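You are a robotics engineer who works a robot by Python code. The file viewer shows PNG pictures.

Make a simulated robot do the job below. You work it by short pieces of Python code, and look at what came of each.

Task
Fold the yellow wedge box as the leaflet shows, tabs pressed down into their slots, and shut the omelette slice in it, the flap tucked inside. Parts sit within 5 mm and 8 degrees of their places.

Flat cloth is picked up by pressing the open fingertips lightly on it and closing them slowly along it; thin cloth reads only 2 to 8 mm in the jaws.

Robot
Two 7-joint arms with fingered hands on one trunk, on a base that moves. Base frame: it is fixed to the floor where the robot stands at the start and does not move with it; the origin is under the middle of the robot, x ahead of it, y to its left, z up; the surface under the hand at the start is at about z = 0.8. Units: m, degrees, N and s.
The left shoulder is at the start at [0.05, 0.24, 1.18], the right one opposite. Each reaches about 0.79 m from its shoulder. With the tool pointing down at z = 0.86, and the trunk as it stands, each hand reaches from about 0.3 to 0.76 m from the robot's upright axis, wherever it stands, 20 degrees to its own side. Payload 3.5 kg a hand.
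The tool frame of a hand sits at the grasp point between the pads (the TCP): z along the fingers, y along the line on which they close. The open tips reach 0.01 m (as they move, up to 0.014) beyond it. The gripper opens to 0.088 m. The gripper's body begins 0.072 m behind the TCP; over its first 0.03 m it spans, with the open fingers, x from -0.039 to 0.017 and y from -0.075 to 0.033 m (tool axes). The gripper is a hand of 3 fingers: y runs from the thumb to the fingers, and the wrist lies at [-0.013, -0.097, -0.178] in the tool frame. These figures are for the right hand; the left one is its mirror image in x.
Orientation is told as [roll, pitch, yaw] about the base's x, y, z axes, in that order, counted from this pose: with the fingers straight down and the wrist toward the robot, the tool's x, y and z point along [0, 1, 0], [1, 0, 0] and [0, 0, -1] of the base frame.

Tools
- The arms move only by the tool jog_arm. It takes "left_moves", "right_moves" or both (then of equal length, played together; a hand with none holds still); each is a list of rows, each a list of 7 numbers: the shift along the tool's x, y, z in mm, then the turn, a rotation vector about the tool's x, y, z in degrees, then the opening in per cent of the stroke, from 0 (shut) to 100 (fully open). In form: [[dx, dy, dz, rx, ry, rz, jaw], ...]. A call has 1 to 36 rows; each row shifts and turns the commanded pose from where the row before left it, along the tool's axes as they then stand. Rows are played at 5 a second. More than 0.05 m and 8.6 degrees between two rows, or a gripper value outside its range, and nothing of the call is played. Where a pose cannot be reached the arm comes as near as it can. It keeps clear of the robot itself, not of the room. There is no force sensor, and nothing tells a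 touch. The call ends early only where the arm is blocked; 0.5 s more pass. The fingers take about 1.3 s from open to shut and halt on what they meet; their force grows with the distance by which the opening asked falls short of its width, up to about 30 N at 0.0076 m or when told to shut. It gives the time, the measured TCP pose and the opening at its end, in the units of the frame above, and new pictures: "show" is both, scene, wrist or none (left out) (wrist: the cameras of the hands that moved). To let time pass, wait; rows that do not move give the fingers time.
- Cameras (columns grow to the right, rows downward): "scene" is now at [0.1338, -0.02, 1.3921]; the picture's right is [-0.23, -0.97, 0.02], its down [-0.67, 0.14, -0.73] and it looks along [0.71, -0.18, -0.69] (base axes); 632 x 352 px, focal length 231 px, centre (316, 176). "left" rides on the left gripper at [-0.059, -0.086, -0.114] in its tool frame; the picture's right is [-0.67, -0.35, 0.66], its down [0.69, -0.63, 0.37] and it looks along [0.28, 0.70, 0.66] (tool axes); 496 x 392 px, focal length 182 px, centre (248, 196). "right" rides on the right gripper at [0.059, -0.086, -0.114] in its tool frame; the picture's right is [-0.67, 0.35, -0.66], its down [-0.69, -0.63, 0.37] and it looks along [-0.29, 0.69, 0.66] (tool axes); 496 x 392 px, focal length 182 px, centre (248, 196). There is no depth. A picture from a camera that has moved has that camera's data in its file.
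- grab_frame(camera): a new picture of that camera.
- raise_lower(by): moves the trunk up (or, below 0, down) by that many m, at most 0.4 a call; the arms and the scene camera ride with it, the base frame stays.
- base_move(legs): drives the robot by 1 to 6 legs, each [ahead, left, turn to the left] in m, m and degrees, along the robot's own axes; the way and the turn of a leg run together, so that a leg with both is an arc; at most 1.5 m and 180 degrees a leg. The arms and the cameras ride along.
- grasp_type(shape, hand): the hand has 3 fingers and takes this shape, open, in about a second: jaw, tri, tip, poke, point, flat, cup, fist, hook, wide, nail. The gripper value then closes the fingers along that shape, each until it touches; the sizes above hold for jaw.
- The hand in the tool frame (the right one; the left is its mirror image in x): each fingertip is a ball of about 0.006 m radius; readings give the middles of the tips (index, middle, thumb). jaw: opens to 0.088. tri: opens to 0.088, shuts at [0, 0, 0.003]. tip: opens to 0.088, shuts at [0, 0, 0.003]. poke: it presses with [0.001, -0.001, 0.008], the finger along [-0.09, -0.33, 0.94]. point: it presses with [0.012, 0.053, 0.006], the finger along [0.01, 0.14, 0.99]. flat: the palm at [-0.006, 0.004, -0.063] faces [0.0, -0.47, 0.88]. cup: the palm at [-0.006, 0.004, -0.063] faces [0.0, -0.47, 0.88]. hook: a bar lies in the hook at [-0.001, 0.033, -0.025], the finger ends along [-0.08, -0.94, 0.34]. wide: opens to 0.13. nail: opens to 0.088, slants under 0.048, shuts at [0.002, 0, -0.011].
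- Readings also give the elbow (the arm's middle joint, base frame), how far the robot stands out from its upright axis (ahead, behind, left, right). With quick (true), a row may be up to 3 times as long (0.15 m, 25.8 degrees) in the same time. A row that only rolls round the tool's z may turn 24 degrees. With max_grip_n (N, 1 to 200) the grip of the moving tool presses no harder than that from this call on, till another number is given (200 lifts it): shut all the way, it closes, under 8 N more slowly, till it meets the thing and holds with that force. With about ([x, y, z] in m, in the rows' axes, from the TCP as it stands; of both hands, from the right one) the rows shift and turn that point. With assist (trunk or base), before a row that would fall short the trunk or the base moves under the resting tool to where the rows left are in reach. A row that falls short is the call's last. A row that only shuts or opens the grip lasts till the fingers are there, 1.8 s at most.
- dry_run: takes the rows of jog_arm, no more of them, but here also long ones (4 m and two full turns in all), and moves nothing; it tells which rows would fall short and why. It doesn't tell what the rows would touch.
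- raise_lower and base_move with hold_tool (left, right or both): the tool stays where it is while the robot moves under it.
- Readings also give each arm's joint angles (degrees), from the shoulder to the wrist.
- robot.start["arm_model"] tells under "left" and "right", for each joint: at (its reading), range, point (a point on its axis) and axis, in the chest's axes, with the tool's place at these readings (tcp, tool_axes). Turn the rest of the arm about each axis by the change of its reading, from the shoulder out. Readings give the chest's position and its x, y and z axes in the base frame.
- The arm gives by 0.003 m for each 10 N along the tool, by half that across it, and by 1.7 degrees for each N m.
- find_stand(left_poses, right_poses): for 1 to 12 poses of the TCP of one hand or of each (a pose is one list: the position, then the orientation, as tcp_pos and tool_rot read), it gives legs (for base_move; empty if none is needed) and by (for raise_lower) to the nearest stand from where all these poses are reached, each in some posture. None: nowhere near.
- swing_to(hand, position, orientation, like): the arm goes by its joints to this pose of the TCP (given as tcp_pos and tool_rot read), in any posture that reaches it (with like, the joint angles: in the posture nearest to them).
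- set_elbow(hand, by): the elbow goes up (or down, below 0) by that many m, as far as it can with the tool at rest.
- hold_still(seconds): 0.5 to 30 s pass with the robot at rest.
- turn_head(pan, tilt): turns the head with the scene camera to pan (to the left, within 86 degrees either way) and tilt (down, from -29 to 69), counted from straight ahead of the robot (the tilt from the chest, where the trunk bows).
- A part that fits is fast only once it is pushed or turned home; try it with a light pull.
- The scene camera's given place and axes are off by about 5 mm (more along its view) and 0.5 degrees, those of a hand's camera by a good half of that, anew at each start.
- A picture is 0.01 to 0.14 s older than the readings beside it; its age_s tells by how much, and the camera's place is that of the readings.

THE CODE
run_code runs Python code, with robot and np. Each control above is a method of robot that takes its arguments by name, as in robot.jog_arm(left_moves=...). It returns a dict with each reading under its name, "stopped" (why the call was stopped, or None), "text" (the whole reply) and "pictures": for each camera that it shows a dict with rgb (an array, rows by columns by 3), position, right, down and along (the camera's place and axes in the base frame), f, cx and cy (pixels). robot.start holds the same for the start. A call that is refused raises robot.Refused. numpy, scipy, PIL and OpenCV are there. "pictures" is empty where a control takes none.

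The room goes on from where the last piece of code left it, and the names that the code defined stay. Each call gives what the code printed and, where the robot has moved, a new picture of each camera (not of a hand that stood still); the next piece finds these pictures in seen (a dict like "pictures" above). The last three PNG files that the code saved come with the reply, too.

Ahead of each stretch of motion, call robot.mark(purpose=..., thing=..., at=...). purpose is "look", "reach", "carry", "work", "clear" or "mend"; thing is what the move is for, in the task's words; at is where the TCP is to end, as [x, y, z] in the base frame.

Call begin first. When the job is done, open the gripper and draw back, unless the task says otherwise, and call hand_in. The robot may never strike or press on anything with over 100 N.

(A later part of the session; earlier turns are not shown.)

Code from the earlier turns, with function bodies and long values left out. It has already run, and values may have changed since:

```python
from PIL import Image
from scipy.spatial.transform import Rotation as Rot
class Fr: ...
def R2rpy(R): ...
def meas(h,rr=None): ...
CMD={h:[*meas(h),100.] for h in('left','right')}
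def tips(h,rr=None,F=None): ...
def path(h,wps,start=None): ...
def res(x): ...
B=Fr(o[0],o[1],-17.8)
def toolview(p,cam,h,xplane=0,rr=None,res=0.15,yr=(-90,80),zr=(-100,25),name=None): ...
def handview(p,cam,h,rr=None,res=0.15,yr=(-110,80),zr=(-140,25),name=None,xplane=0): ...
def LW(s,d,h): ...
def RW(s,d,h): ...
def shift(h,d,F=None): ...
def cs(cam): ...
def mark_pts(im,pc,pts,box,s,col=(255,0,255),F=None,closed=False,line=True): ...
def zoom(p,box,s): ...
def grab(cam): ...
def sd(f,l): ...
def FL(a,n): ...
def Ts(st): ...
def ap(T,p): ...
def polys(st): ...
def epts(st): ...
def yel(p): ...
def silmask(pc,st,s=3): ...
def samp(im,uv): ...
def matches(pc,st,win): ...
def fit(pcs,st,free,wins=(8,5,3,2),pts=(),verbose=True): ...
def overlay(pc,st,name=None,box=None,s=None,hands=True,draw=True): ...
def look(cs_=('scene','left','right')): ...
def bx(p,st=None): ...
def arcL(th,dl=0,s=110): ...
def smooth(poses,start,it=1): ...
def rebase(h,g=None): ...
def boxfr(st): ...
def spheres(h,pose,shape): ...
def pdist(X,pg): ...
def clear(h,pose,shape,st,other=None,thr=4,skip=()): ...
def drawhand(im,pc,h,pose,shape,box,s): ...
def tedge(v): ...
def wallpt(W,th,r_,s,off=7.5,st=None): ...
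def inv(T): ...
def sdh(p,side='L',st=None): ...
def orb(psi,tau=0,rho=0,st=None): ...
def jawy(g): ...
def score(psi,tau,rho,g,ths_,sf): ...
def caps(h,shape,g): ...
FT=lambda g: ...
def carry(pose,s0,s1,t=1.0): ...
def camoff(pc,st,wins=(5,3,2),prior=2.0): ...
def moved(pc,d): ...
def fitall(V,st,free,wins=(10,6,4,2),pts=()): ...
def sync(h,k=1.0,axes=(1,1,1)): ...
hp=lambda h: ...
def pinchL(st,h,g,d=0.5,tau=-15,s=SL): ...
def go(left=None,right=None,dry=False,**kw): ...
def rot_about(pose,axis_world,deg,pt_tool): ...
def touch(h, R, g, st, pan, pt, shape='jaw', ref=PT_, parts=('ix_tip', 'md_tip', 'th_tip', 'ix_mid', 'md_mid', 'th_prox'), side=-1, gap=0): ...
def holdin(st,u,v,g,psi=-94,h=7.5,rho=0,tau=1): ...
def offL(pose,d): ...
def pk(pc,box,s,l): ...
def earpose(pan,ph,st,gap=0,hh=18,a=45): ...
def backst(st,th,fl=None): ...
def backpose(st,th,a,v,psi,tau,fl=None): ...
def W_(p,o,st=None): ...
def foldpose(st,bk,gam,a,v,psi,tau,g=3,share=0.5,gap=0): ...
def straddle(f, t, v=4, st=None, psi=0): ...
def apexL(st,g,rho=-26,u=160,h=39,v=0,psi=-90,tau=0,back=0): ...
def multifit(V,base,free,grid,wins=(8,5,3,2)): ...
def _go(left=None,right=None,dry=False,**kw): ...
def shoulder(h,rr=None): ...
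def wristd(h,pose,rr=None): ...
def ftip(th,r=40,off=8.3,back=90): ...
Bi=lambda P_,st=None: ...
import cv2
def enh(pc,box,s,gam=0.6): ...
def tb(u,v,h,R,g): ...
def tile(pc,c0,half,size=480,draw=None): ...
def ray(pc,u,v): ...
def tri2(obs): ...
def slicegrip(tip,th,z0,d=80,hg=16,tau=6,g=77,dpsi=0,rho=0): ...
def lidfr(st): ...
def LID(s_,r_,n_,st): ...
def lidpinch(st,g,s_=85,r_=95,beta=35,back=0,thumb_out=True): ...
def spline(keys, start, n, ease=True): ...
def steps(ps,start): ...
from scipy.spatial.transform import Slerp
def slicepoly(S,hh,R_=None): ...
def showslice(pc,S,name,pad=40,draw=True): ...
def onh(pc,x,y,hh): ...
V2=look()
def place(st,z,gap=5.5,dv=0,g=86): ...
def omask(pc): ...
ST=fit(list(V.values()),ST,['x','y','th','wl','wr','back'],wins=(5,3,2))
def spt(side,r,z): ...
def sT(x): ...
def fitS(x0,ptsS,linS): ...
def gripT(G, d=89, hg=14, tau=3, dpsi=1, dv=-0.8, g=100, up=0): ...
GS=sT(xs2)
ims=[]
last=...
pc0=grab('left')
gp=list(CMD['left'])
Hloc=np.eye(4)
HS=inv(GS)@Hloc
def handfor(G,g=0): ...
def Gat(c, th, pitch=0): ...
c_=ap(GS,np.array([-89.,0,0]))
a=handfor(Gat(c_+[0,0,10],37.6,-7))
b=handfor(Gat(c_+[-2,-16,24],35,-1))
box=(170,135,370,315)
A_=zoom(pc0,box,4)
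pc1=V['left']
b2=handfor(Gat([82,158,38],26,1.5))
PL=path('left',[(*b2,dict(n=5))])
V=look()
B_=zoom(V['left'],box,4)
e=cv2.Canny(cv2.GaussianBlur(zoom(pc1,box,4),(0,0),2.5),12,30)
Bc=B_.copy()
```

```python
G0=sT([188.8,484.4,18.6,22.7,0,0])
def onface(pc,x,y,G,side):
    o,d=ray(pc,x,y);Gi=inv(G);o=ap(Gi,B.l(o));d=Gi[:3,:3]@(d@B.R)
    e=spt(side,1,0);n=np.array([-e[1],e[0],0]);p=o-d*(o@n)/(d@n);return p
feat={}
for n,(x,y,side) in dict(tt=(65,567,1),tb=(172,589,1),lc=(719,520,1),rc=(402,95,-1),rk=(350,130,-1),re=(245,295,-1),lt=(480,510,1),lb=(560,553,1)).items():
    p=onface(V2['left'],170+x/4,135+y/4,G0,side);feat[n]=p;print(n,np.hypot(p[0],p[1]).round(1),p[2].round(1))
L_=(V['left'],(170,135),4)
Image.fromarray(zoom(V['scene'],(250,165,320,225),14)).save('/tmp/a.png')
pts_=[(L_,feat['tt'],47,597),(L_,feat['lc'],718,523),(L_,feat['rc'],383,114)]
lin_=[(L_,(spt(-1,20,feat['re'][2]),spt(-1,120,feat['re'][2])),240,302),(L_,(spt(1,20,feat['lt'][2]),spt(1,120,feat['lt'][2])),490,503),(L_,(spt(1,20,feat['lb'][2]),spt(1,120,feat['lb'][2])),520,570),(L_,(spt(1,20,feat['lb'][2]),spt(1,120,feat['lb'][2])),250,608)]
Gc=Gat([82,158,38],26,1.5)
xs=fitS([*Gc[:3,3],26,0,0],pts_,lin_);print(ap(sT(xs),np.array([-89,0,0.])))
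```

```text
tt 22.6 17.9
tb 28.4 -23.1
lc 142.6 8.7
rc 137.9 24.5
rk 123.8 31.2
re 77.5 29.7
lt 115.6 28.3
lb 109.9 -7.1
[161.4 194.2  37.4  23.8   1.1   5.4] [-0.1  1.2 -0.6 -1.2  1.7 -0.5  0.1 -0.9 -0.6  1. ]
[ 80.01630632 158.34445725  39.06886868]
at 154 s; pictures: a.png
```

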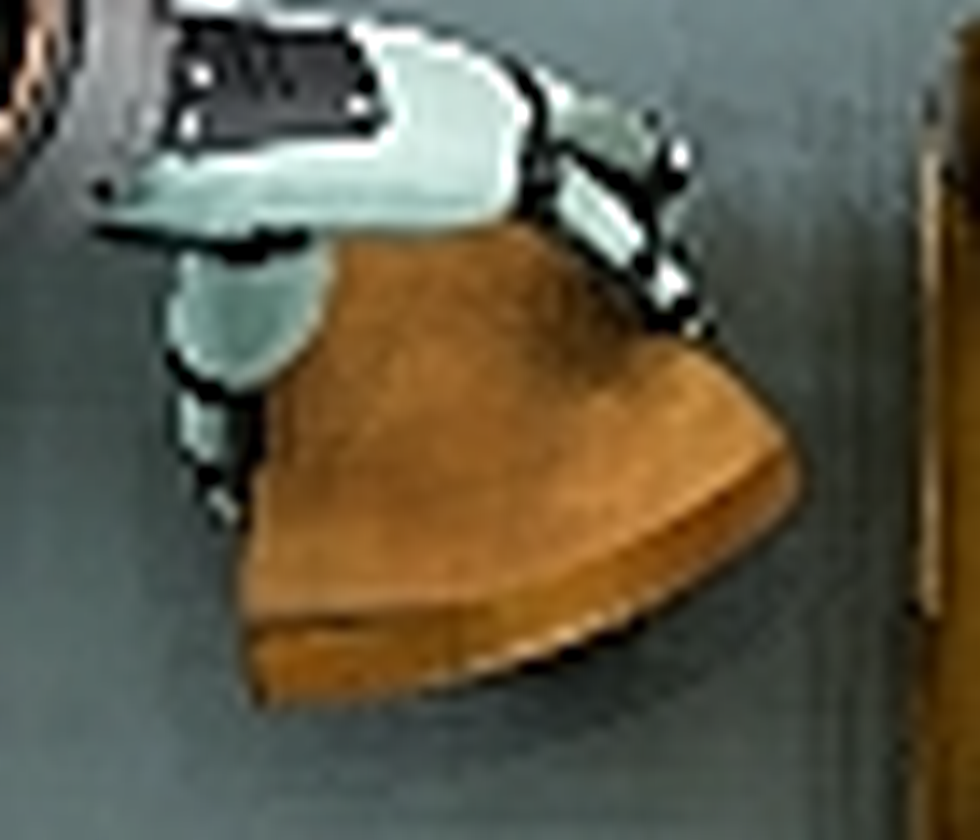

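```python
def mk(L_,tt,tb,lc,rc,re,lt,lb):
    P1=[(L_,spt(1,0,31),*tt),(L_,spt(1,0,-1),*tb),(L_,spt(1,141.5,13),*lc),(L_,spt(-1,138,24.5),*rc)]
    L1_=[(L_,(spt(-1,20,31),spt(-1,120,31)),*a) for a in re]+[(L_,(spt(1,20,31),spt(1,120,31)),*a) for a in lt]+[(L_,(spt(1,20,-1),spt(1,120,-1)),*a) for a in lb]
    return P1,L1_
P1,L1_=mk((V2['left'],(170,135),4),(65,567),(172,589),(719,520),(402,95),[(245,295),(320,180)],[(480,510),(220,548)],[(560,553),(290,578)])
x0=fitS([188.8,484.4,18.6,22.7,0,0],P1,L1_)
P1,L1_=mk(L_,(47,597),(165,620),(718,523),(383,114),[(240,302),(310,195)],[(490,503),(190,563)],[(520,570),(250,608)])
S_=(V['scene'],(250,165),14)
P1+=[(S_,spt(1,137,0),262,700),(S_,spt(-1,138,24.5),785,440),(S_,spt(1,137,25),243,615)]
xs=fitS([*Gc[:3,3],26,0,0],P1,L1_);print(ap(sT(xs),np.array([-89,0,0.])))
print(Bi(ap(sT(xs),np.array([spt(1,0,0),spt(1,136,0),spt(0,136,0),spt(-1,136,0)]))).round(1))
print(ap(inv(sT(xs)),tips('left')).round(1))
ST=fit(list(V.values()),ST,['x','y','th','wl','wr','back'],wins=(5,3,2))
```

```text
[1.856e+02 4.881e+02 1.940e+01 2.370e+01 4.000e-01 6.000e-01] [-0.1  0.3  0.1 -0.2 -0.1 -0.5  0.3  0.1  0.2  0.1 -0.4  0.3 -0.4  0. ]
[159.  197.   37.3  24.9   1.2   5. ] [ 0.4  0.  -1.1  0.1 -0.8 -3.1  1.8 -0.3 -1.3 -0.2 -0.7  0.8 -0.7  0.7
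  0.   0.1 -0.9 -1.3  0.4  0.2]
[ 78.29588649 159.52100097  39.09550624]
[[215.8 133.8  37.8]
 [ 87.9 179.6  44.9]
 [ 79.9 127.3  40.6]
 [ 92.7  76.   35.8]]
[[-87.6 -49.6  21. ]
 [-76.2 -40.9  18.2]
 [-87.9  38.2   8.9]]
{'x': 10.0, 'y': -10.7, 'th': 22.3, 'wl': 85.8, 'wr': 91.5, 'back': 85.4} n [160, 106, 167] med 0.25
at 154 s; pictures: none, as the robot has not moved
```

```python
def Gbox(st,z,gap=3.5,dv=0,roll=-3,dth=1.2):
    c=bx((7.5+gap+141-87.5,dv,z),st);G=sT([0,0,0,st['th']+dth,0.5,roll]);G[:3,3]=c-G[:3,:3]@[-89,0,0];return G
prep=handfor(Gbox(ST,63,dv=5))
k1=handfor(Gat([81,150,62],25,1));k1[1]=Slerp([0,1],Rot.from_matrix([CMD['left'][1],prep[1]]))(0.5).as_matrix()
k2=[B.w(B.l(prep[0])+[5,75,7]),prep[1],0]
PC=spline([(k1,0.25),(k2,0.58),(prep,1)],CMD['left'],12)
print(steps(PC,CMD['left']))
for a in PC:
    H_=np.eye(4);H_[:3,:3]=B.R.T@a[1];H_[:3,3]=B.l(a[0]);G=H_@inv(HS)
    print(Bi(B.l(a[0])).round(),ap(G,spt(-1,138,-5)).round(),clear('left',[a[0],a[1],86],'jaw',ST,other=('right',CMD['right'],'jaw'),thr=4))
pc2=V['left']
go(left=PC)
V=look()
ST=fit(list(V.values()),ST,['x','y','th','wl','wr','back'],wins=(5,3,2))
overlay(V['left'],ST,'/tmp/a.png');overlay(V['scene'],ST,'/tmp/b.png',draw=False);overlay(V['right'],ST,'/tmp/c.png',draw=False)
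```

```text
[(10, np.float64(0.7)), (9, np.float64(0.7)), (7, np.float64(0.7)), (9, np.float64(0.5)), (15, np.float64(0.5)), (17, np.float64(0.5)), (16, np.float64(0.5)), (15, np.float64(0.0)), (15, np.float64(0.0)), (15, np.float64(0.0)), (15, np.float64(0.0)), (15, np.float64(0.0))]
[131. 127.  65.] [70. 92. 45.] {}
[129. 125.  74.] [69. 89. 53.] {}
[127. 121.  79.] [68. 85. 59.] {}
[122. 114.  82.] [67. 77. 62.] {}
[114. 101.  85.] [64. 62. 65.] {}
[105.  86.  86.] [61. 45. 67.] {}
[97. 72. 87.] [59. 29. 68.] {}
[91. 59. 86.] [57. 14. 67.] {}
[84. 46. 86.] [56. -0. 67.] {}
[77. 33. 84.] [ 55. -15.  65.] {}
[71. 19. 82.] [ 54. -30.  63.] {}
[65.  5. 80.] [ 54. -46.  61.] {'md_mid:lid': 0.1, 'md_tip:lid': 1.0}
t 157.1 stopped None
left tcp [68.1 18.5 79.2] err [ 0.2 -0.2 -0. ] rot err [0.2 0.  0.1] open 0.0745 q [40.4, 12.7, -33.6, 98.3, 68.1, -87.6, 13.4]
   tips [[84.0, -26.0, 81.1], [91.9, -13.3, 78.8], [51.1, 56.3, 72.3]] tool [[-0.0041, 0.047, 0.0029], [0.0084, 0.0386, 0.0043], [0.0004, -0.042, 0.0027]]
right tcp [ 49.8 -65.6 200.5] err [1.5 0.3 0.4] rot err [0.2 0.1 0.2] open 0.0517 q [44.1, 68.5, -38.4, 114.4, 137.7, -60.8, -104.6]
   tips [[26.1, -44.2, 193.6], [31.9, -36.3, 204.6], [75.6, -86.4, 199.5]] tool [[0.0052, 0.0321, 0.0029], [-0.0095, 0.033, 0.0038], [-0.0001, -0.033, 0.0034]]
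{'x': 13.7, 'y': -8.3, 'th': 19.1, 'wl': 91.4, 'wr': 91.0, 'back': 85.1} n [138, 158, 156] med 0.4
/tmp/a.png (78, 92, 444, 326) 3
/tmp/b.png (289, 124, 399, 259) 7
/tmp/c.png (25, 119, 251, 304) 5
at 157 s; pictures: scene, left, a.png, b.png, c.png
```

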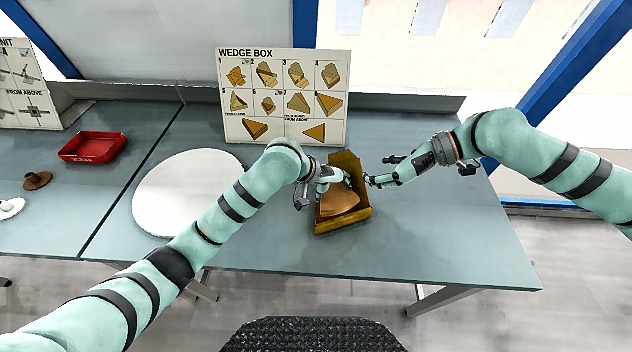

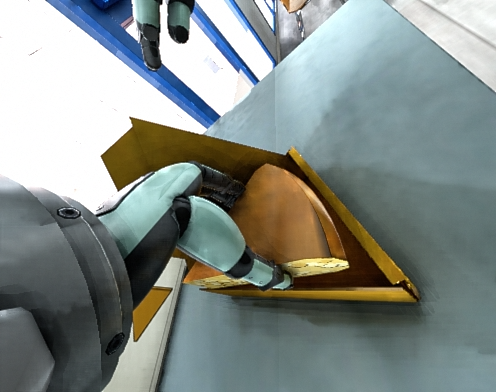

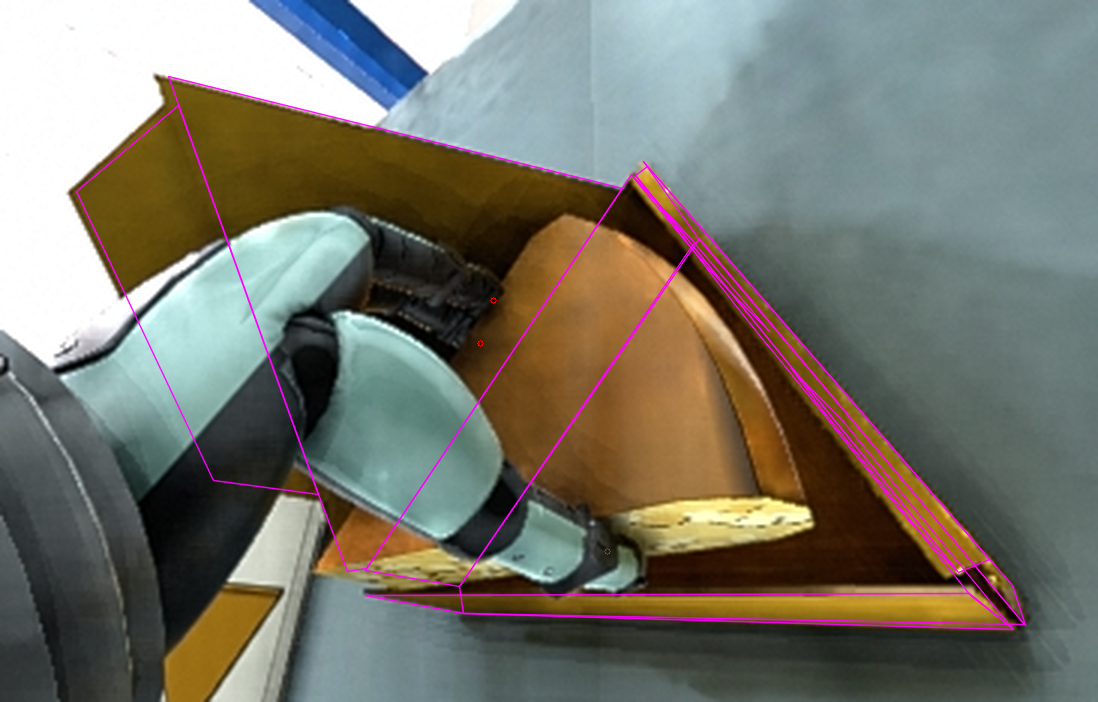

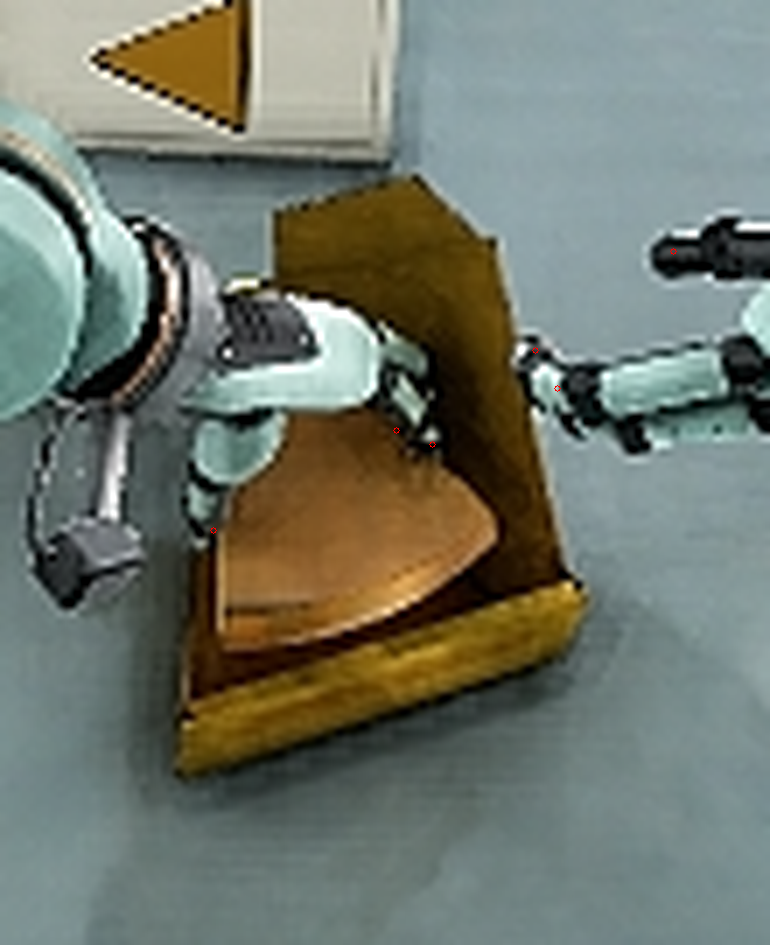

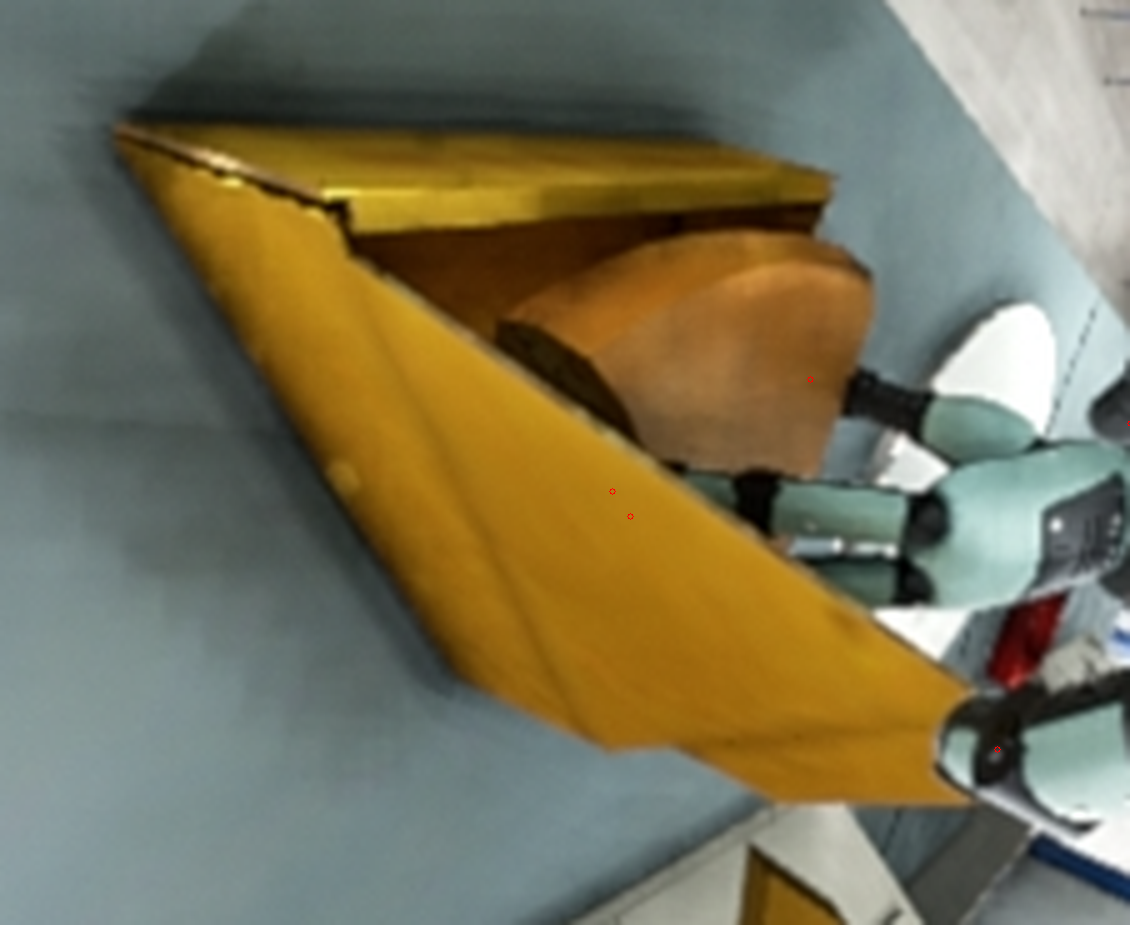

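```python
print(Bi(B.l(CMD['left'][0])))
a=handfor(Gbox(ST,52,gap=3,dv=6.5,roll=-5,dth=1.2))
b=handfor(Gbox(ST,26,gap=3,dv=4.5,roll=-5.5,dth=1.2))
c=handfor(Gbox(ST,2.5,gap=3,dv=3,roll=-5,dth=1.2))
PL=path('left',[(*a,dict(n=2)),(*b,dict(n=3)),(*c,dict(n=4))])
for p in PL: print(Bi(B.l(p[0])).round(1))
robot.mark(purpose='carry',thing='omelette slice into the box',at=PL[-1][0].tolist())
go(left=PL)
V=look()
ST=fit(list(V.values()),ST,['x','y','th','wl','wr','back'],wins=(8,5,3,2))
overlay(V['left'],ST,'/tmp/a.png',draw=False);overlay(V['scene'],ST,'/tmp/b.png',draw=False);overlay(V['right'],ST,'/tmp/c.png')
print(Bi(tips('left')).round(1))
```

```text
[59.97699933  7.76453862 79.70727783]
[62.1  7.5 74.2]
[64.1  7.3 68.7]
[64.1  6.7 60. ]
[64.1  6.1 51.4]
[64.1  5.4 42.7]
[64.1  5.  36.8]
[64.1  4.6 30.9]
[64.1  4.2 25.1]
[64.1  3.8 19.2]
STOPPED stopped in row 7 (left hand): the arm was blocked; the commanded pose is now the measured one
time: 159.4
left_tcp_pos: [0.5584, -0.3845, 0.8618]
left_tool_rot: [0.3, -4.6, -86.2]
left_opening: 0.0699
left_shape: jaw
left_fingertips: [[-0.0025, 0.0403, 0.0055], [0.0084, 0.0331, 0.0023], [0.0037, -0.0417, 0.0025]]
left_joint angles: [41.4, 12.8, -34.3, 93.6, 69.7, -85.5, 7.3]
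left_elbow: [0.4445, -0.0245, 0.9517]
right_tcp_pos: [0.5067, -0.459, 0.9988]
right_tool_rot: [-52.1, 1.8, 118.5]
right_opening: 0.0517
right_shape: jaw
right_fingertips: [[0.0052, 0.0321, 0.0029], [-0.0095, 0.033, 0.0038], [-0.0001, -0.033, 0.0034]]
right_joint angles: [44.0, 68.3, -38.5, 114.1, 137.7, -60.9, -104.8]
right_elbow: [0.1735, -0.7249, 1.1098]
left joints allow a turn about the tool's z of: [120.0, -60.0]
trunk travel left (down, up): [-0.258, 0.197]
robot x, y, heading: [0.1279, -0.194, -18.0]
stands out: [0.503, 0.247, 0.33, 0.564]
chest position: [0.1316, -0.1981, 1.1807]
chest axes: [[0.9463, -0.3053, -0.1061], [0.3071, 0.9517, 0.0008], [0.1007, -0.0333, 0.9944]]
head pan, tilt: [0.0, 45.9]
stopped in row 7 (left hand): the arm was blocked; the commanded pose is now the measured one
t 159.4 stopped stopped in row 7 (left hand): the arm was blocked; the commanded pose is now the measured one
left tcp [75.5 20.8 61.8] err [ 2.4  4.6 43.1] rot err [3.5 0.4 0.3] open 0.0699 q [41.4, 12.8, -34.3, 93.6, 69.7, -85.5, 7.3]
   tips [[88.1, -17.8, 59.5], [95.5, -6.9, 62.2], [63.7, 60.7, 56.0]] tool [[-0.0025, 0.0403, 0.0055], [0.0084, 0.0331, 0.0023], [0.0037, -0.0417, 0.0025]]
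right tcp [ 49.  -65.9 198.8] err [ 0.7  0.  -1.3] rot err [0.2 0.1 0.2] open 0.0517 q [44.0, 68.3, -38.5, 114.1, 137.7, -60.9, -104.8]
   tips [[25.4, -44.5, 191.9], [31.2, -36.6, 202.9], [74.8, -86.7, 197.8]] tool [[0.0052, 0.0321, 0.0029], [-0.0095, 0.033, 0.0038], [-0.0001, -0.033, 0.0034]]
!! stopped in row 7 (left hand): the arm was blocked; the commanded pose is now the measured one
{'x': 20.4, 'y': -11.9, 'th': 19.4, 'wl': 87.3, 'wr': 92.7, 'back': 84.1} n [117, 92, 115] med 0.77
/tmp/a.png (46, 79, 437, 320) 2
/tmp/b.png (290, 123, 400, 257) 7
/tmp/c.png (17, 125, 251, 308) 4
[[ 61.9 -28.1  60. ]
 [ 72.5 -20.2  62.7]
 [ 64.9  54.1  56.5]]
at 159 s; pictures: scene, left, a.png, b.png, c.png
```

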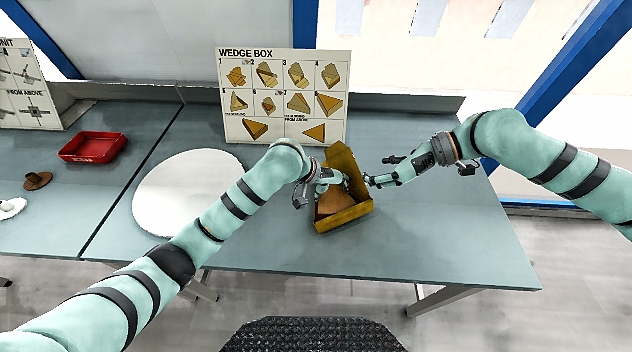

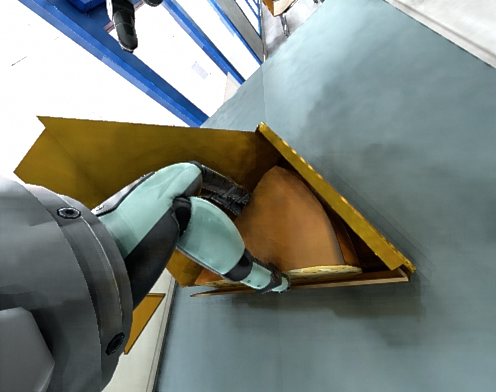

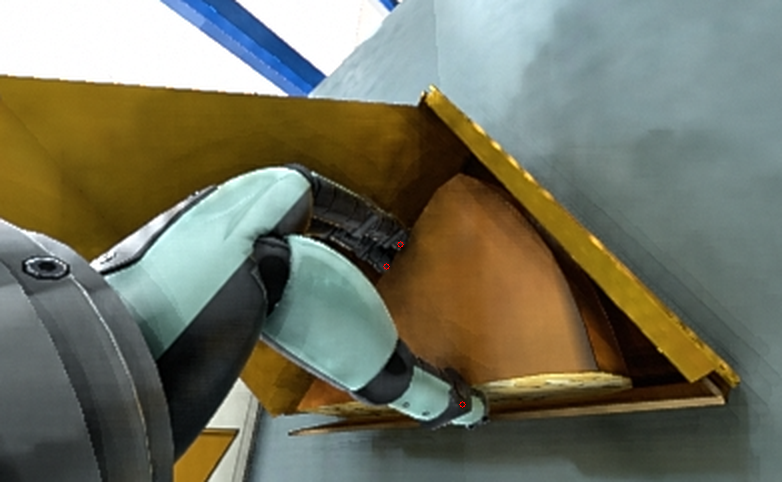

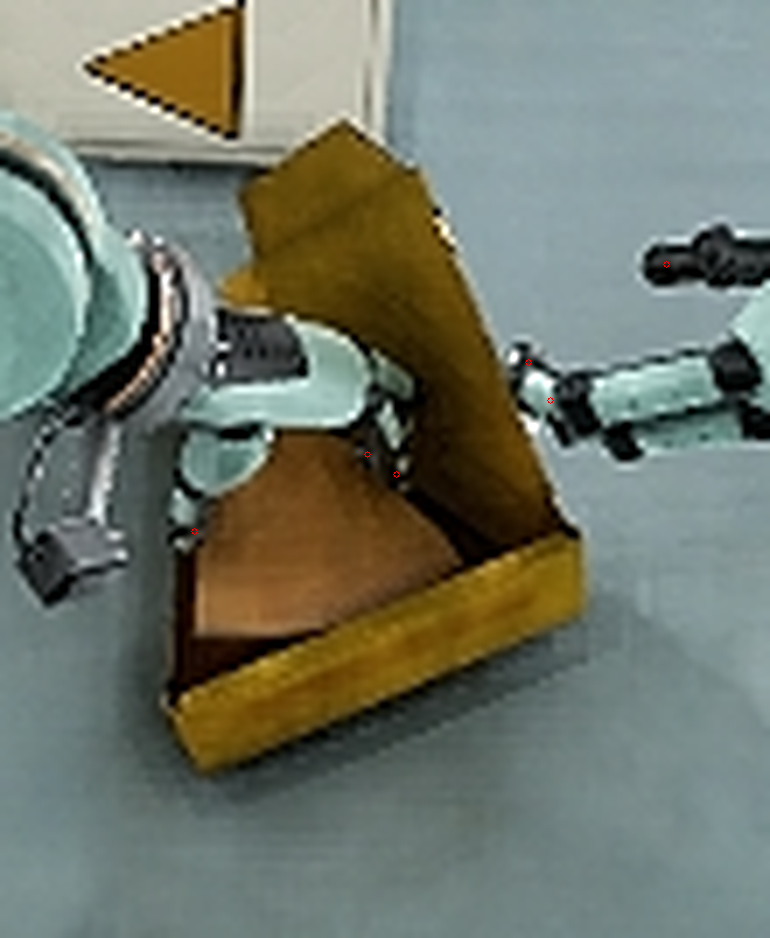

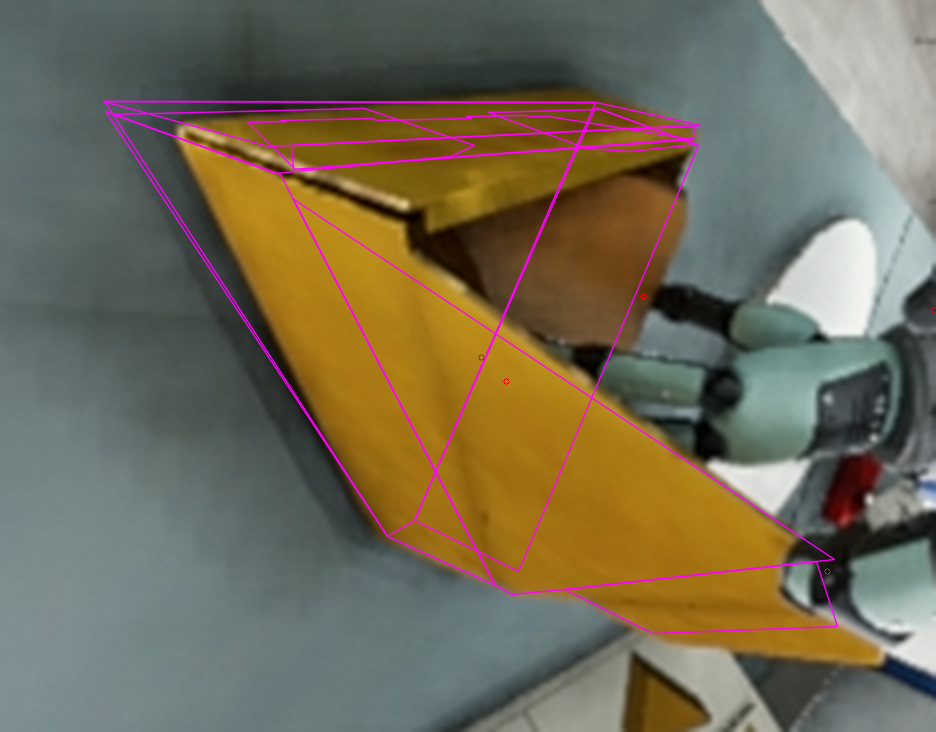

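```python
rebase('left',0)
base=dict(ST,x=15,y=-8,th=19,wl=87,wr=91,back=86)
def tilt_about_left(st,deg):
    G=Ts(st)['floor'];a=ap(G,np.array([2.4,82,-1.]));b=ap(G,np.array([176,7.5,-1.]));ax=(a-b)/np.linalg.norm(a-b)
    Rm=Rot.from_rotvec(ax*np.radians(deg)).as_matrix();M=np.eye(4);M[:3,:3]=Rm;M[:3,3]=a-Rm@a;G2=M@G
    e=Rot.from_matrix(G2[:3,:3]).as_euler('xyz',degrees=True);return dict(st,x=G2[0,3],y=G2[1,3],z=G2[2,3],rx=e[0],ry=e[1],th=e[2])
best=[]
for deg in (6,10,14):
  for dx in (0,6):
    for dy in (-8,-2):
      for th in (17,21):
        t=tilt_about_left(dict(base,x=base['x']+dx,y=base['y']+dy,th=th),deg)
        sc=0
        for pc in V.values():
            m=silmask(pc,t,1)>0;y=yel(pc)>28;sc+=(m&y).sum()/max(1,y[cv2.dilate(m.astype(np.uint8),np.ones((41,41)))>0].sum())-((m&~y).sum()/max(1,m.sum()))*0.7
        best.append((sc,t))
best.sort(key=lambda a:-a[0]);print(best[0])
s2=fit(list(V.values()),best[0][1],['x','y','z','th','rx','ry','wl','wr','back'],wins=(12,8,5,3,2))
overlay(V['left'],s2,'/tmp/a.png',box=(160,100,440,320),s=4);overlay(V['scene'],s2,'/tmp/b.png');overlay(V['right'],s2,'/tmp/c.png')
print(Bi(tips('left'),s2).round(1));print(polys(s2)['floor'].round(1))
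```

```text
(np.float64(2.081745517361191), {'x': np.float64(15.144556480522432), 'y': np.float64(-14.675035937216231), 'th': np.float64(16.683800640266075), 'z': np.float64(12.734276025041712), 'rx': np.float64(-9.20399722025699), 'ry': np.float64(3.926746545240701), 'wl': 87, 'el': 113, 'wr': 91, 'er': 113, 'lid': 0, 'flap': 0, 'back': 86, 'strip': 90, 'inner': 90})
{'x': 15.8, 'y': -18.0, 'z': 17.4, 'th': 18.4, 'rx': -12.3, 'ry': 6.5, 'wl': 87.3, 'wr': 86.7, 'back': 85.3} n [156, 159, 163] med 0.26
/tmp/a.png (160, 100, 440, 320) 4
/tmp/b.png (288, 115, 399, 258) 6
/tmp/c.png (41, 121, 266, 315) 4
[[ 63.5 -32.8  43.6]
 [ 73.6 -25.7  49.1]
 [ 65.5  48.3  57.9]]
[[-10.8  55.9   0.3]
 [ 42.4 -91.8  34.4]
 [183.7  31.9  -1.2]
 [179.9  42.6  -3.6]]
at 159 s; pictures: a.png, b.png, c.png
```

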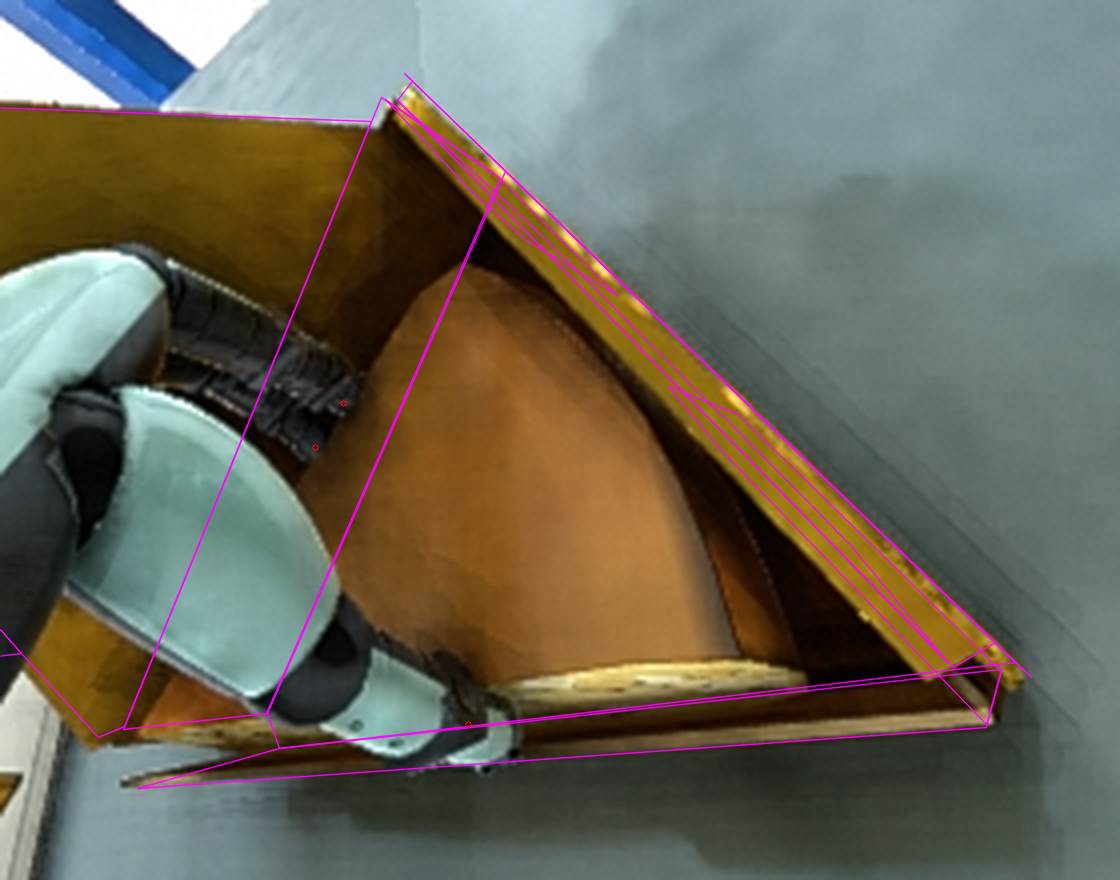

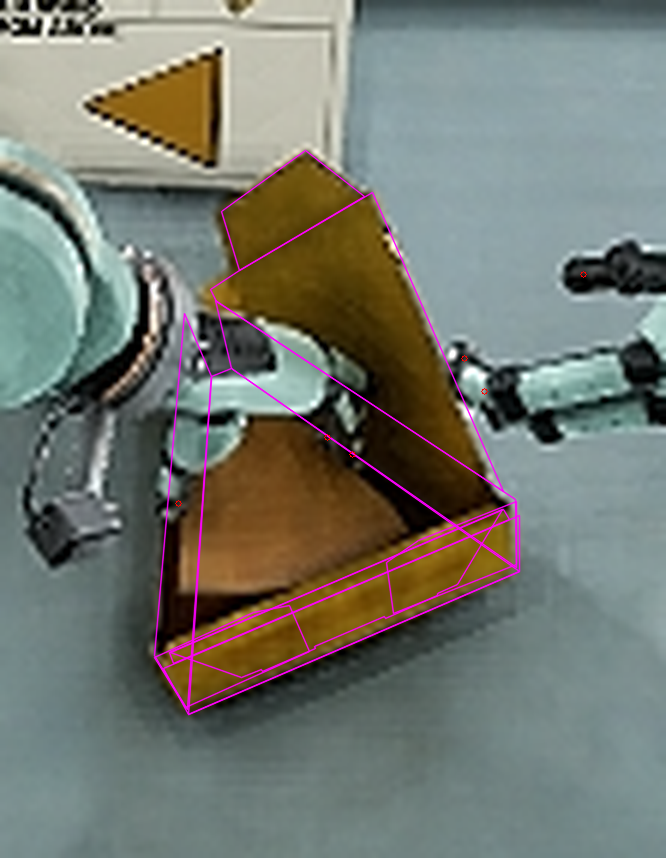

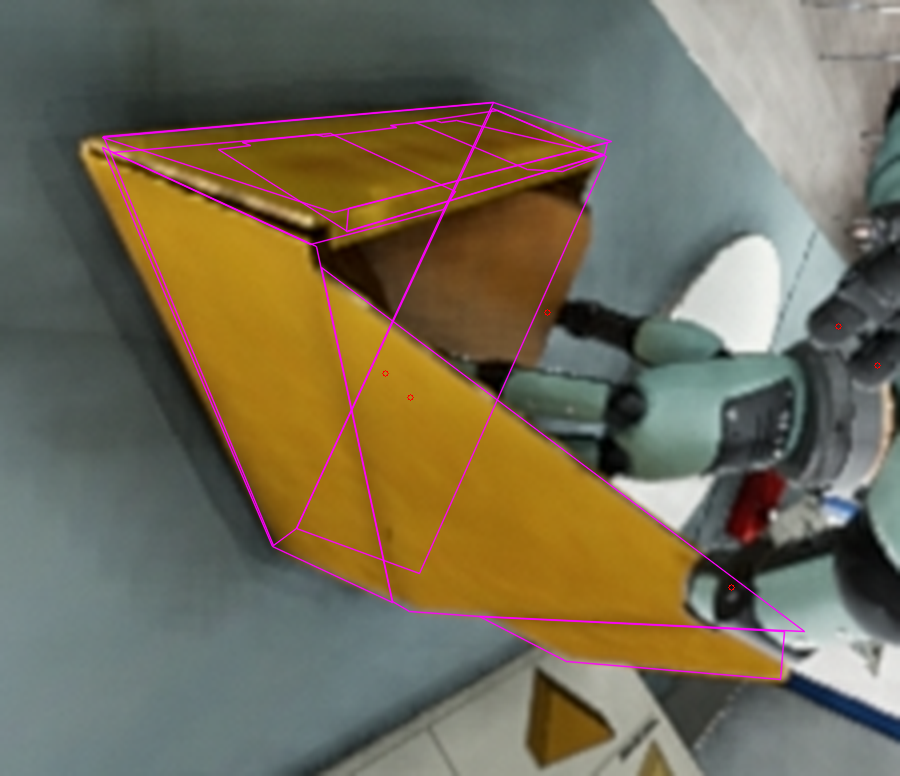

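```python
L_=(V['left'],(160,100),4);S_=(V['scene'],(288,115),6);R_=(V['right'],(41,121),4)
P1=[(L_,spt(1,0,31),135,727),(L_,spt(1,141.5,13),808,682),(L_,spt(-1,138,24.5),465,263),(L_,spt(-1,124,31),412,297),(S_,spt(1,137,26),182,590),(S_,spt(-1,136,27),408,530),(R_,spt(1,135,28),590,210)]
L1_=[(L_,(spt(-1,20,31),spt(-1,120,31)),305,480),(L_,(spt(1,20,31),spt(1,120,31)),520,681),(L_,(spt(1,20,-1),spt(1,120,-1)),570,711),(L_,(spt(1,20,-1),spt(1,120,-1)),240,748),(R_,(spt(1,20,31),spt(1,120,31)),543,355)]
xs=fitS([155,50,35,22,0,0],P1,L1_);G=sT(xs)
cs_=ap(G,np.array([spt(1,0,0),spt(1,136,0),spt(0,136,0),spt(-1,136,0),spt(0,141.5,13),spt(1,141.5,13),spt(-1,141.5,13)]))
print('B',cs_.round(1));print('box',Bi(cs_,s2).round(1))
print('tips in slice',ap(inv(G),tips('left')).round(1))
print(last['time'])
```

```text
[153.3  49.3  36.3  18.   -1.9  -1.7] [ 0.2  1.  -0.7 -1.7  0.3 -0.1  1.7  0.2 -0.5  1.6 -0.2 -0.4  0.4  0.
  1.1 -0.7 -0.6  1.  -0. ]
B [[153.3  49.3  36.3]
 [ 17.9  60.   30.5]
 [ 24.1   7.3  31.7]
 [ 50.  -39.   33.6]
 [ 18.3   5.8  44.5]
 [ 11.9  60.6  43.3]
 [ 45.2 -42.3  46.5]]
box [[148.6  12.3  39.4]
 [ 24.9  68.2  31.4]
 [ 14.1  17.5  20.2]
 [ 23.8 -34.1  12. ]
 [  6.8  15.3  32.1]
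 [ 18.   68.1  43.7]
 [ 16.8 -38.3  23.6]]
tips in slice [[-81.9 -44.5  24.7]
 [-71.5 -36.4  27.3]
 [-81.   37.8  23.5]]
159.4
at 159 s; pictures: none, as the robot has not moved
```

```python
p0,R0_,_=CMD['left']
Rn=Rot.from_rotvec(R0_[:,0]*np.radians(3.5)).as_matrix()@R0_
print(R2rpy(R0_),R2rpy(Rn))
if R2rpy(Rn)[1]>R2rpy(R0_)[1]: Rn=Rot.from_rotvec(-R0_[:,0]*np.radians(3.5)).as_matrix()@R0_
th_t=np.array([0.002,-0.0417,0.0025])
pn=p0+R0_@th_t-Rn@th_t+B.R@np.array([2.8,-16,0.5])/1000
print(R2rpy(Rn),B.l(pn).round(1))
PL=path('left',[(pn,Rn,0,dict(n=4))])
robot.mark(purpose='mend',thing='wedge box, let down flat again',at=pn.tolist())
go(left=PL)
V=look()
flat=dict(s2,x=15.6,y=-19.9,th=19.2,z=-0.5,rx=0,ry=0,wr=89)
s3=fit(list(V.values()),flat,['x','y','z','th','rx','ry','wl','wr','back'],wins=(12,8,5,3,2))
overlay(V['left'],s3,'/tmp/a.png',box=(160,100,440,320),s=4);overlay(V['scene'],s3,'/tmp/b.png',draw=False);overlay(V['right'],s3,'/tmp/c.png')
print(Bi(tips('left'),s3).round(1));print(polys(s3)['floor'].round(1))
```

```text
[  0.3  -4.6 -86.2] [  0.29908878  -1.1000478  -86.18168215]
[  0.30204697  -8.09995173 -86.21849903] [78.1  5.2 64.8]
t 160.7 stopped None
left tcp [77.2  6.1 65.6] err [-0.9  0.8  0.8] rot err [-0.1  0.3 -0. ] open 0.0676 q [41.7, 12.4, -35.1, 92.7, 68.8, -80.2, 5.4]
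   tips [[86.8, -32.5, 66.5], [97.2, -21.6, 68.0], [64.2, 45.7, 57.3]] tool [[-0.0053, 0.0391, 0.0047], [0.0084, 0.0331, 0.0023], [0.0025, -0.0424, 0.0023]]
right tcp [ 50.2 -65.6 199.9] err [ 1.9  0.3 -0.2] rot err [0.2 0.1 0.2] open 0.0517 q [44.0, 68.3, -38.6, 114.1, 137.6, -60.9, -104.9]
   tips [[26.5, -44.2, 193.0], [32.4, -36.3, 204.0], [76.0, -86.5, 198.9]] tool [[0.0052, 0.0321, 0.0029], [-0.0095, 0.033, 0.0038], [-0.0001, -0.033, 0.0034]]
{'x': 19.4, 'y': -22.9, 'z': -4.1, 'th': 18.8, 'rx': -2.6, 'ry': -1.3, 'wl': 92.3, 'wr': 84.5, 'back': 85.5} n [181, 165, 152] med 0.41
/tmp/a.png (160, 100, 440, 320) 4
/tmp/b.png (295, 120, 403, 258) 6
/tmp/c.png (3, 120, 240, 327) 4
[[ 62.2 -33.9  67.7]
 [ 75.6 -27.   69.2]
 [ 65.8  47.7  62.2]]
[[-6.300e+00  5.300e+01 -7.800e+00]
 [ 4.520e+01 -9.890e+01 -4.000e-01]
 [ 1.879e+02  2.830e+01  1.000e-01]
 [ 1.841e+02  3.930e+01 -4.000e-01]]
at 161 s; pictures: scene, left, a.png, b.png, c.png
```

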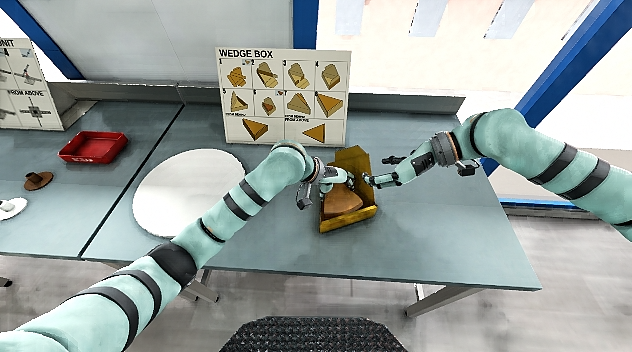

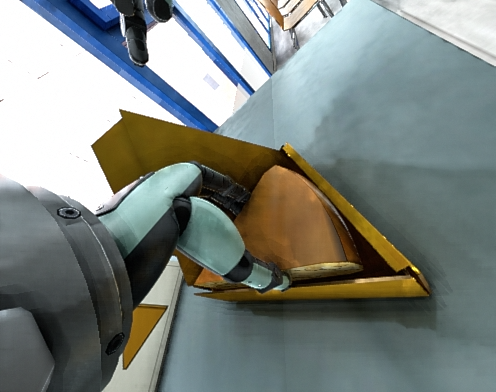

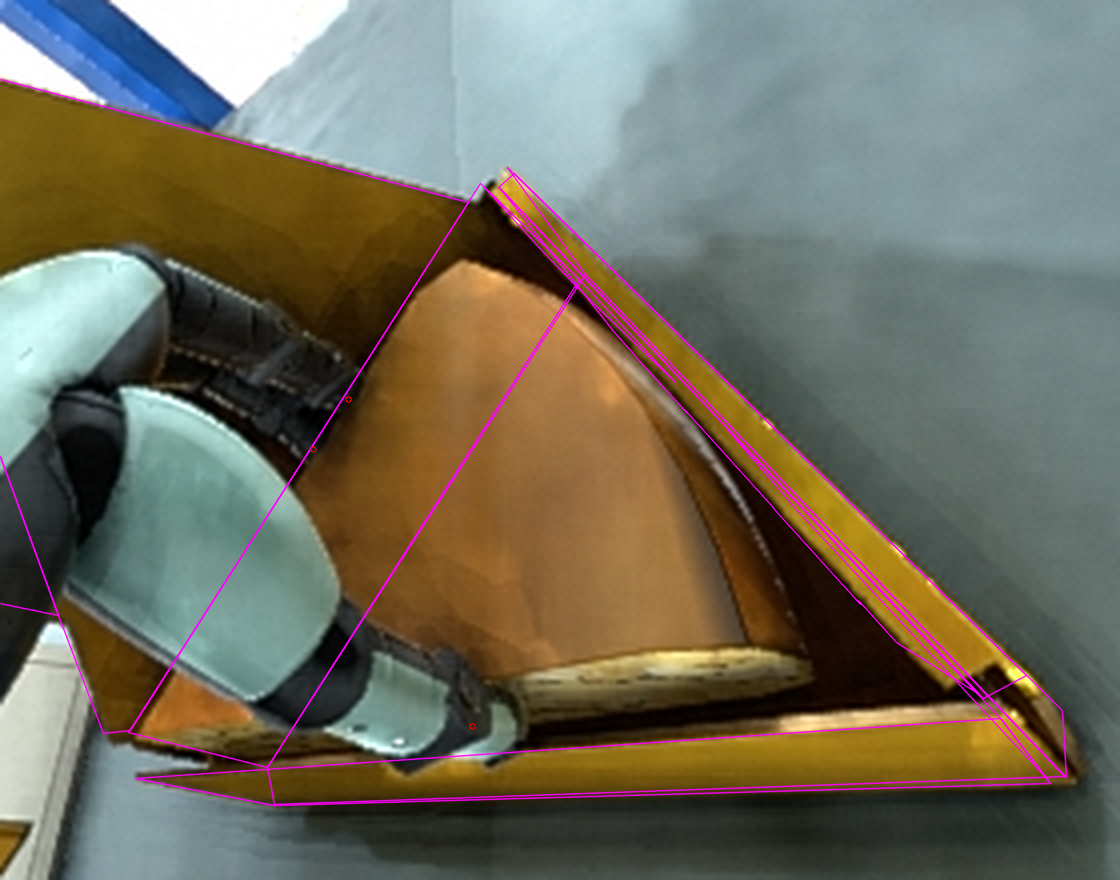

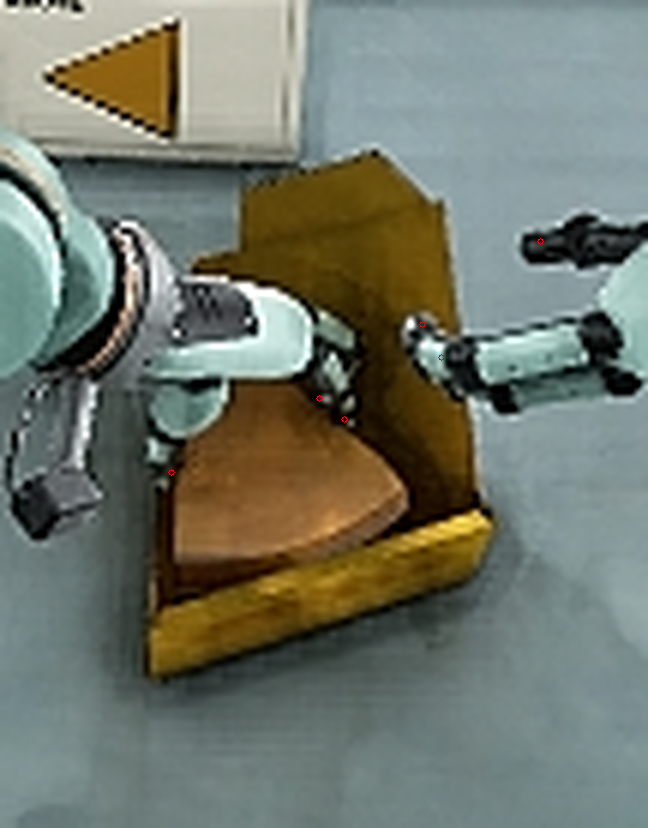

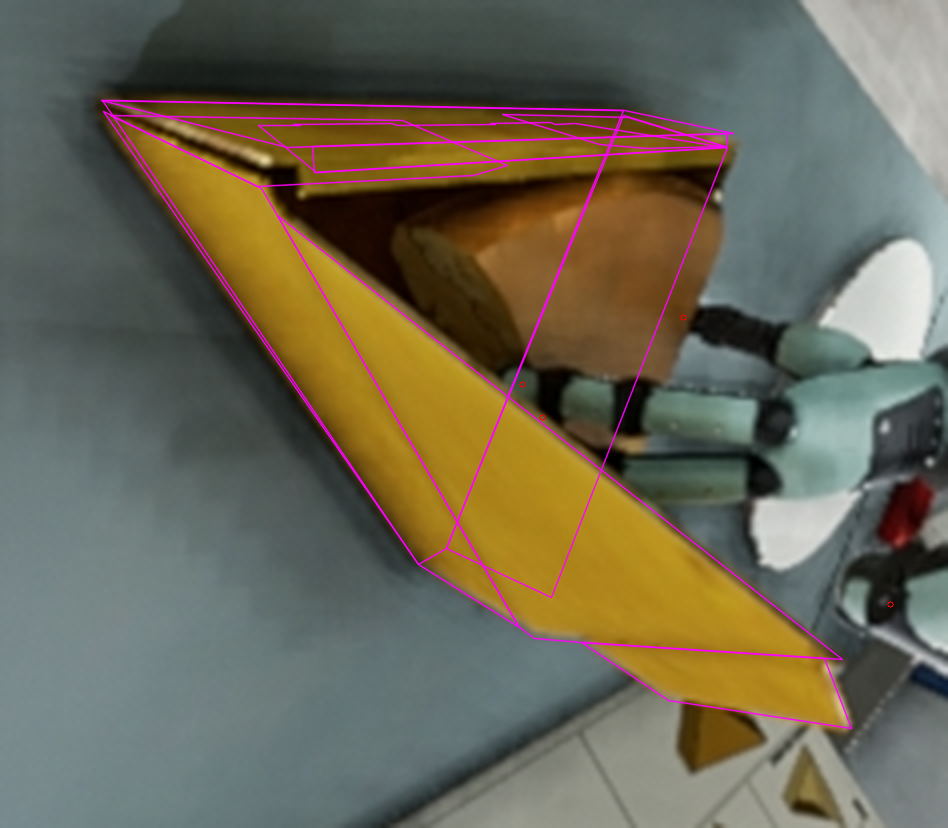

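```python
ST=fit(list(V.values()),dict(flat,x=19,y=-22,wr=86,wl=88),['x','y','th','wl','wr','back','lid'],wins=(8,5,3,2))
overlay(V['left'],ST,'/tmp/a.png',box=(160,100,440,320),s=4)
L_=(V['left'],(160,100),4);S_=(V['scene'],(295,120),6);R_=(V['right'],(3,120),4)
P1=[(L_,spt(1,0,31),130,735),(L_,spt(1,141.5,13),812,672),(L_,spt(-1,138,24.5),464,261),(L_,spt(-1,124,31),412,295),(S_,spt(1,137,26),176,558),(S_,spt(-1,136,27),406,485),(R_,spt(1,135,28),722,208),(R_,spt(-1,141.5,13),425,228)]
L1_=[(L_,(spt(-1,20,31),spt(-1,120,31)),303,480),(L_,(spt(1,20,31),spt(1,120,31)),520,674),(L_,(spt(1,20,-1),spt(1,120,-1)),560,718),(R_,(spt(1,20,31),spt(1,120,31)),670,375)]
xs=fitS([155,40,35,19,0,0],P1,L1_);G=sT(xs)
cs_=ap(G,np.array([spt(1,0,0),spt(1,136,0),spt(0,136,0),spt(-1,136,0),spt(0,141.5,13),spt(1,141.5,13),spt(-1,141.5,13)]))
print('box',Bi(cs_).round(1))
print('tips in slice',ap(inv(G),tips('left')).round(1));print('tips box',Bi(tips('left')).round(1),Bi(B.l(CMD['left'][0])))
print(clear('left',[*CMD['left'][:2],78],'jaw',ST,thr=12))
```

```text
{'x': 18.7, 'y': -23.3, 'th': 18.9, 'wl': 89.7, 'wr': 88.4, 'back': 85.3, 'lid': -1.7} n [176, 166, 151] med 0.37
/tmp/a.png (160, 100, 440, 320) 4
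[155.1  34.3  41.   19.4  -3.2  -4.9] [ 0.2  0.1 -1.3 -1.7  0.2  1.5  1.6  1.5  0.4  1.9 -0.5  0.3 -0.3 -0.1
  5.  -0.7  0.7 -0.9  1.4 -0.9]
box [[147.7  10.5  41.5]
 [ 22.   61.1  30.1]
 [ 11.9   9.1  34. ]
 [ 22.5 -42.6  39.1]
 [  5.7  10.2  46.7]
 [ 16.2  64.2  42.6]
 [ 16.7 -43.7  51.9]]
tips in slice [[-85.1 -42.7  26.6]
 [-71.6 -36.   27.9]
 [-80.9  39.   24.3]]
tips box [[ 61.4 -30.7  67. ]
 [ 74.8 -23.8  68.5]
 [ 65.4  50.6  57.8]] [65.45945037  7.82053256 65.31436346]
{'md_mid:lid': 11.5, 'md_tip:lid': 10.8, 'th_tip:wl': 1.7}
at 161 s; pictures: a.png
```

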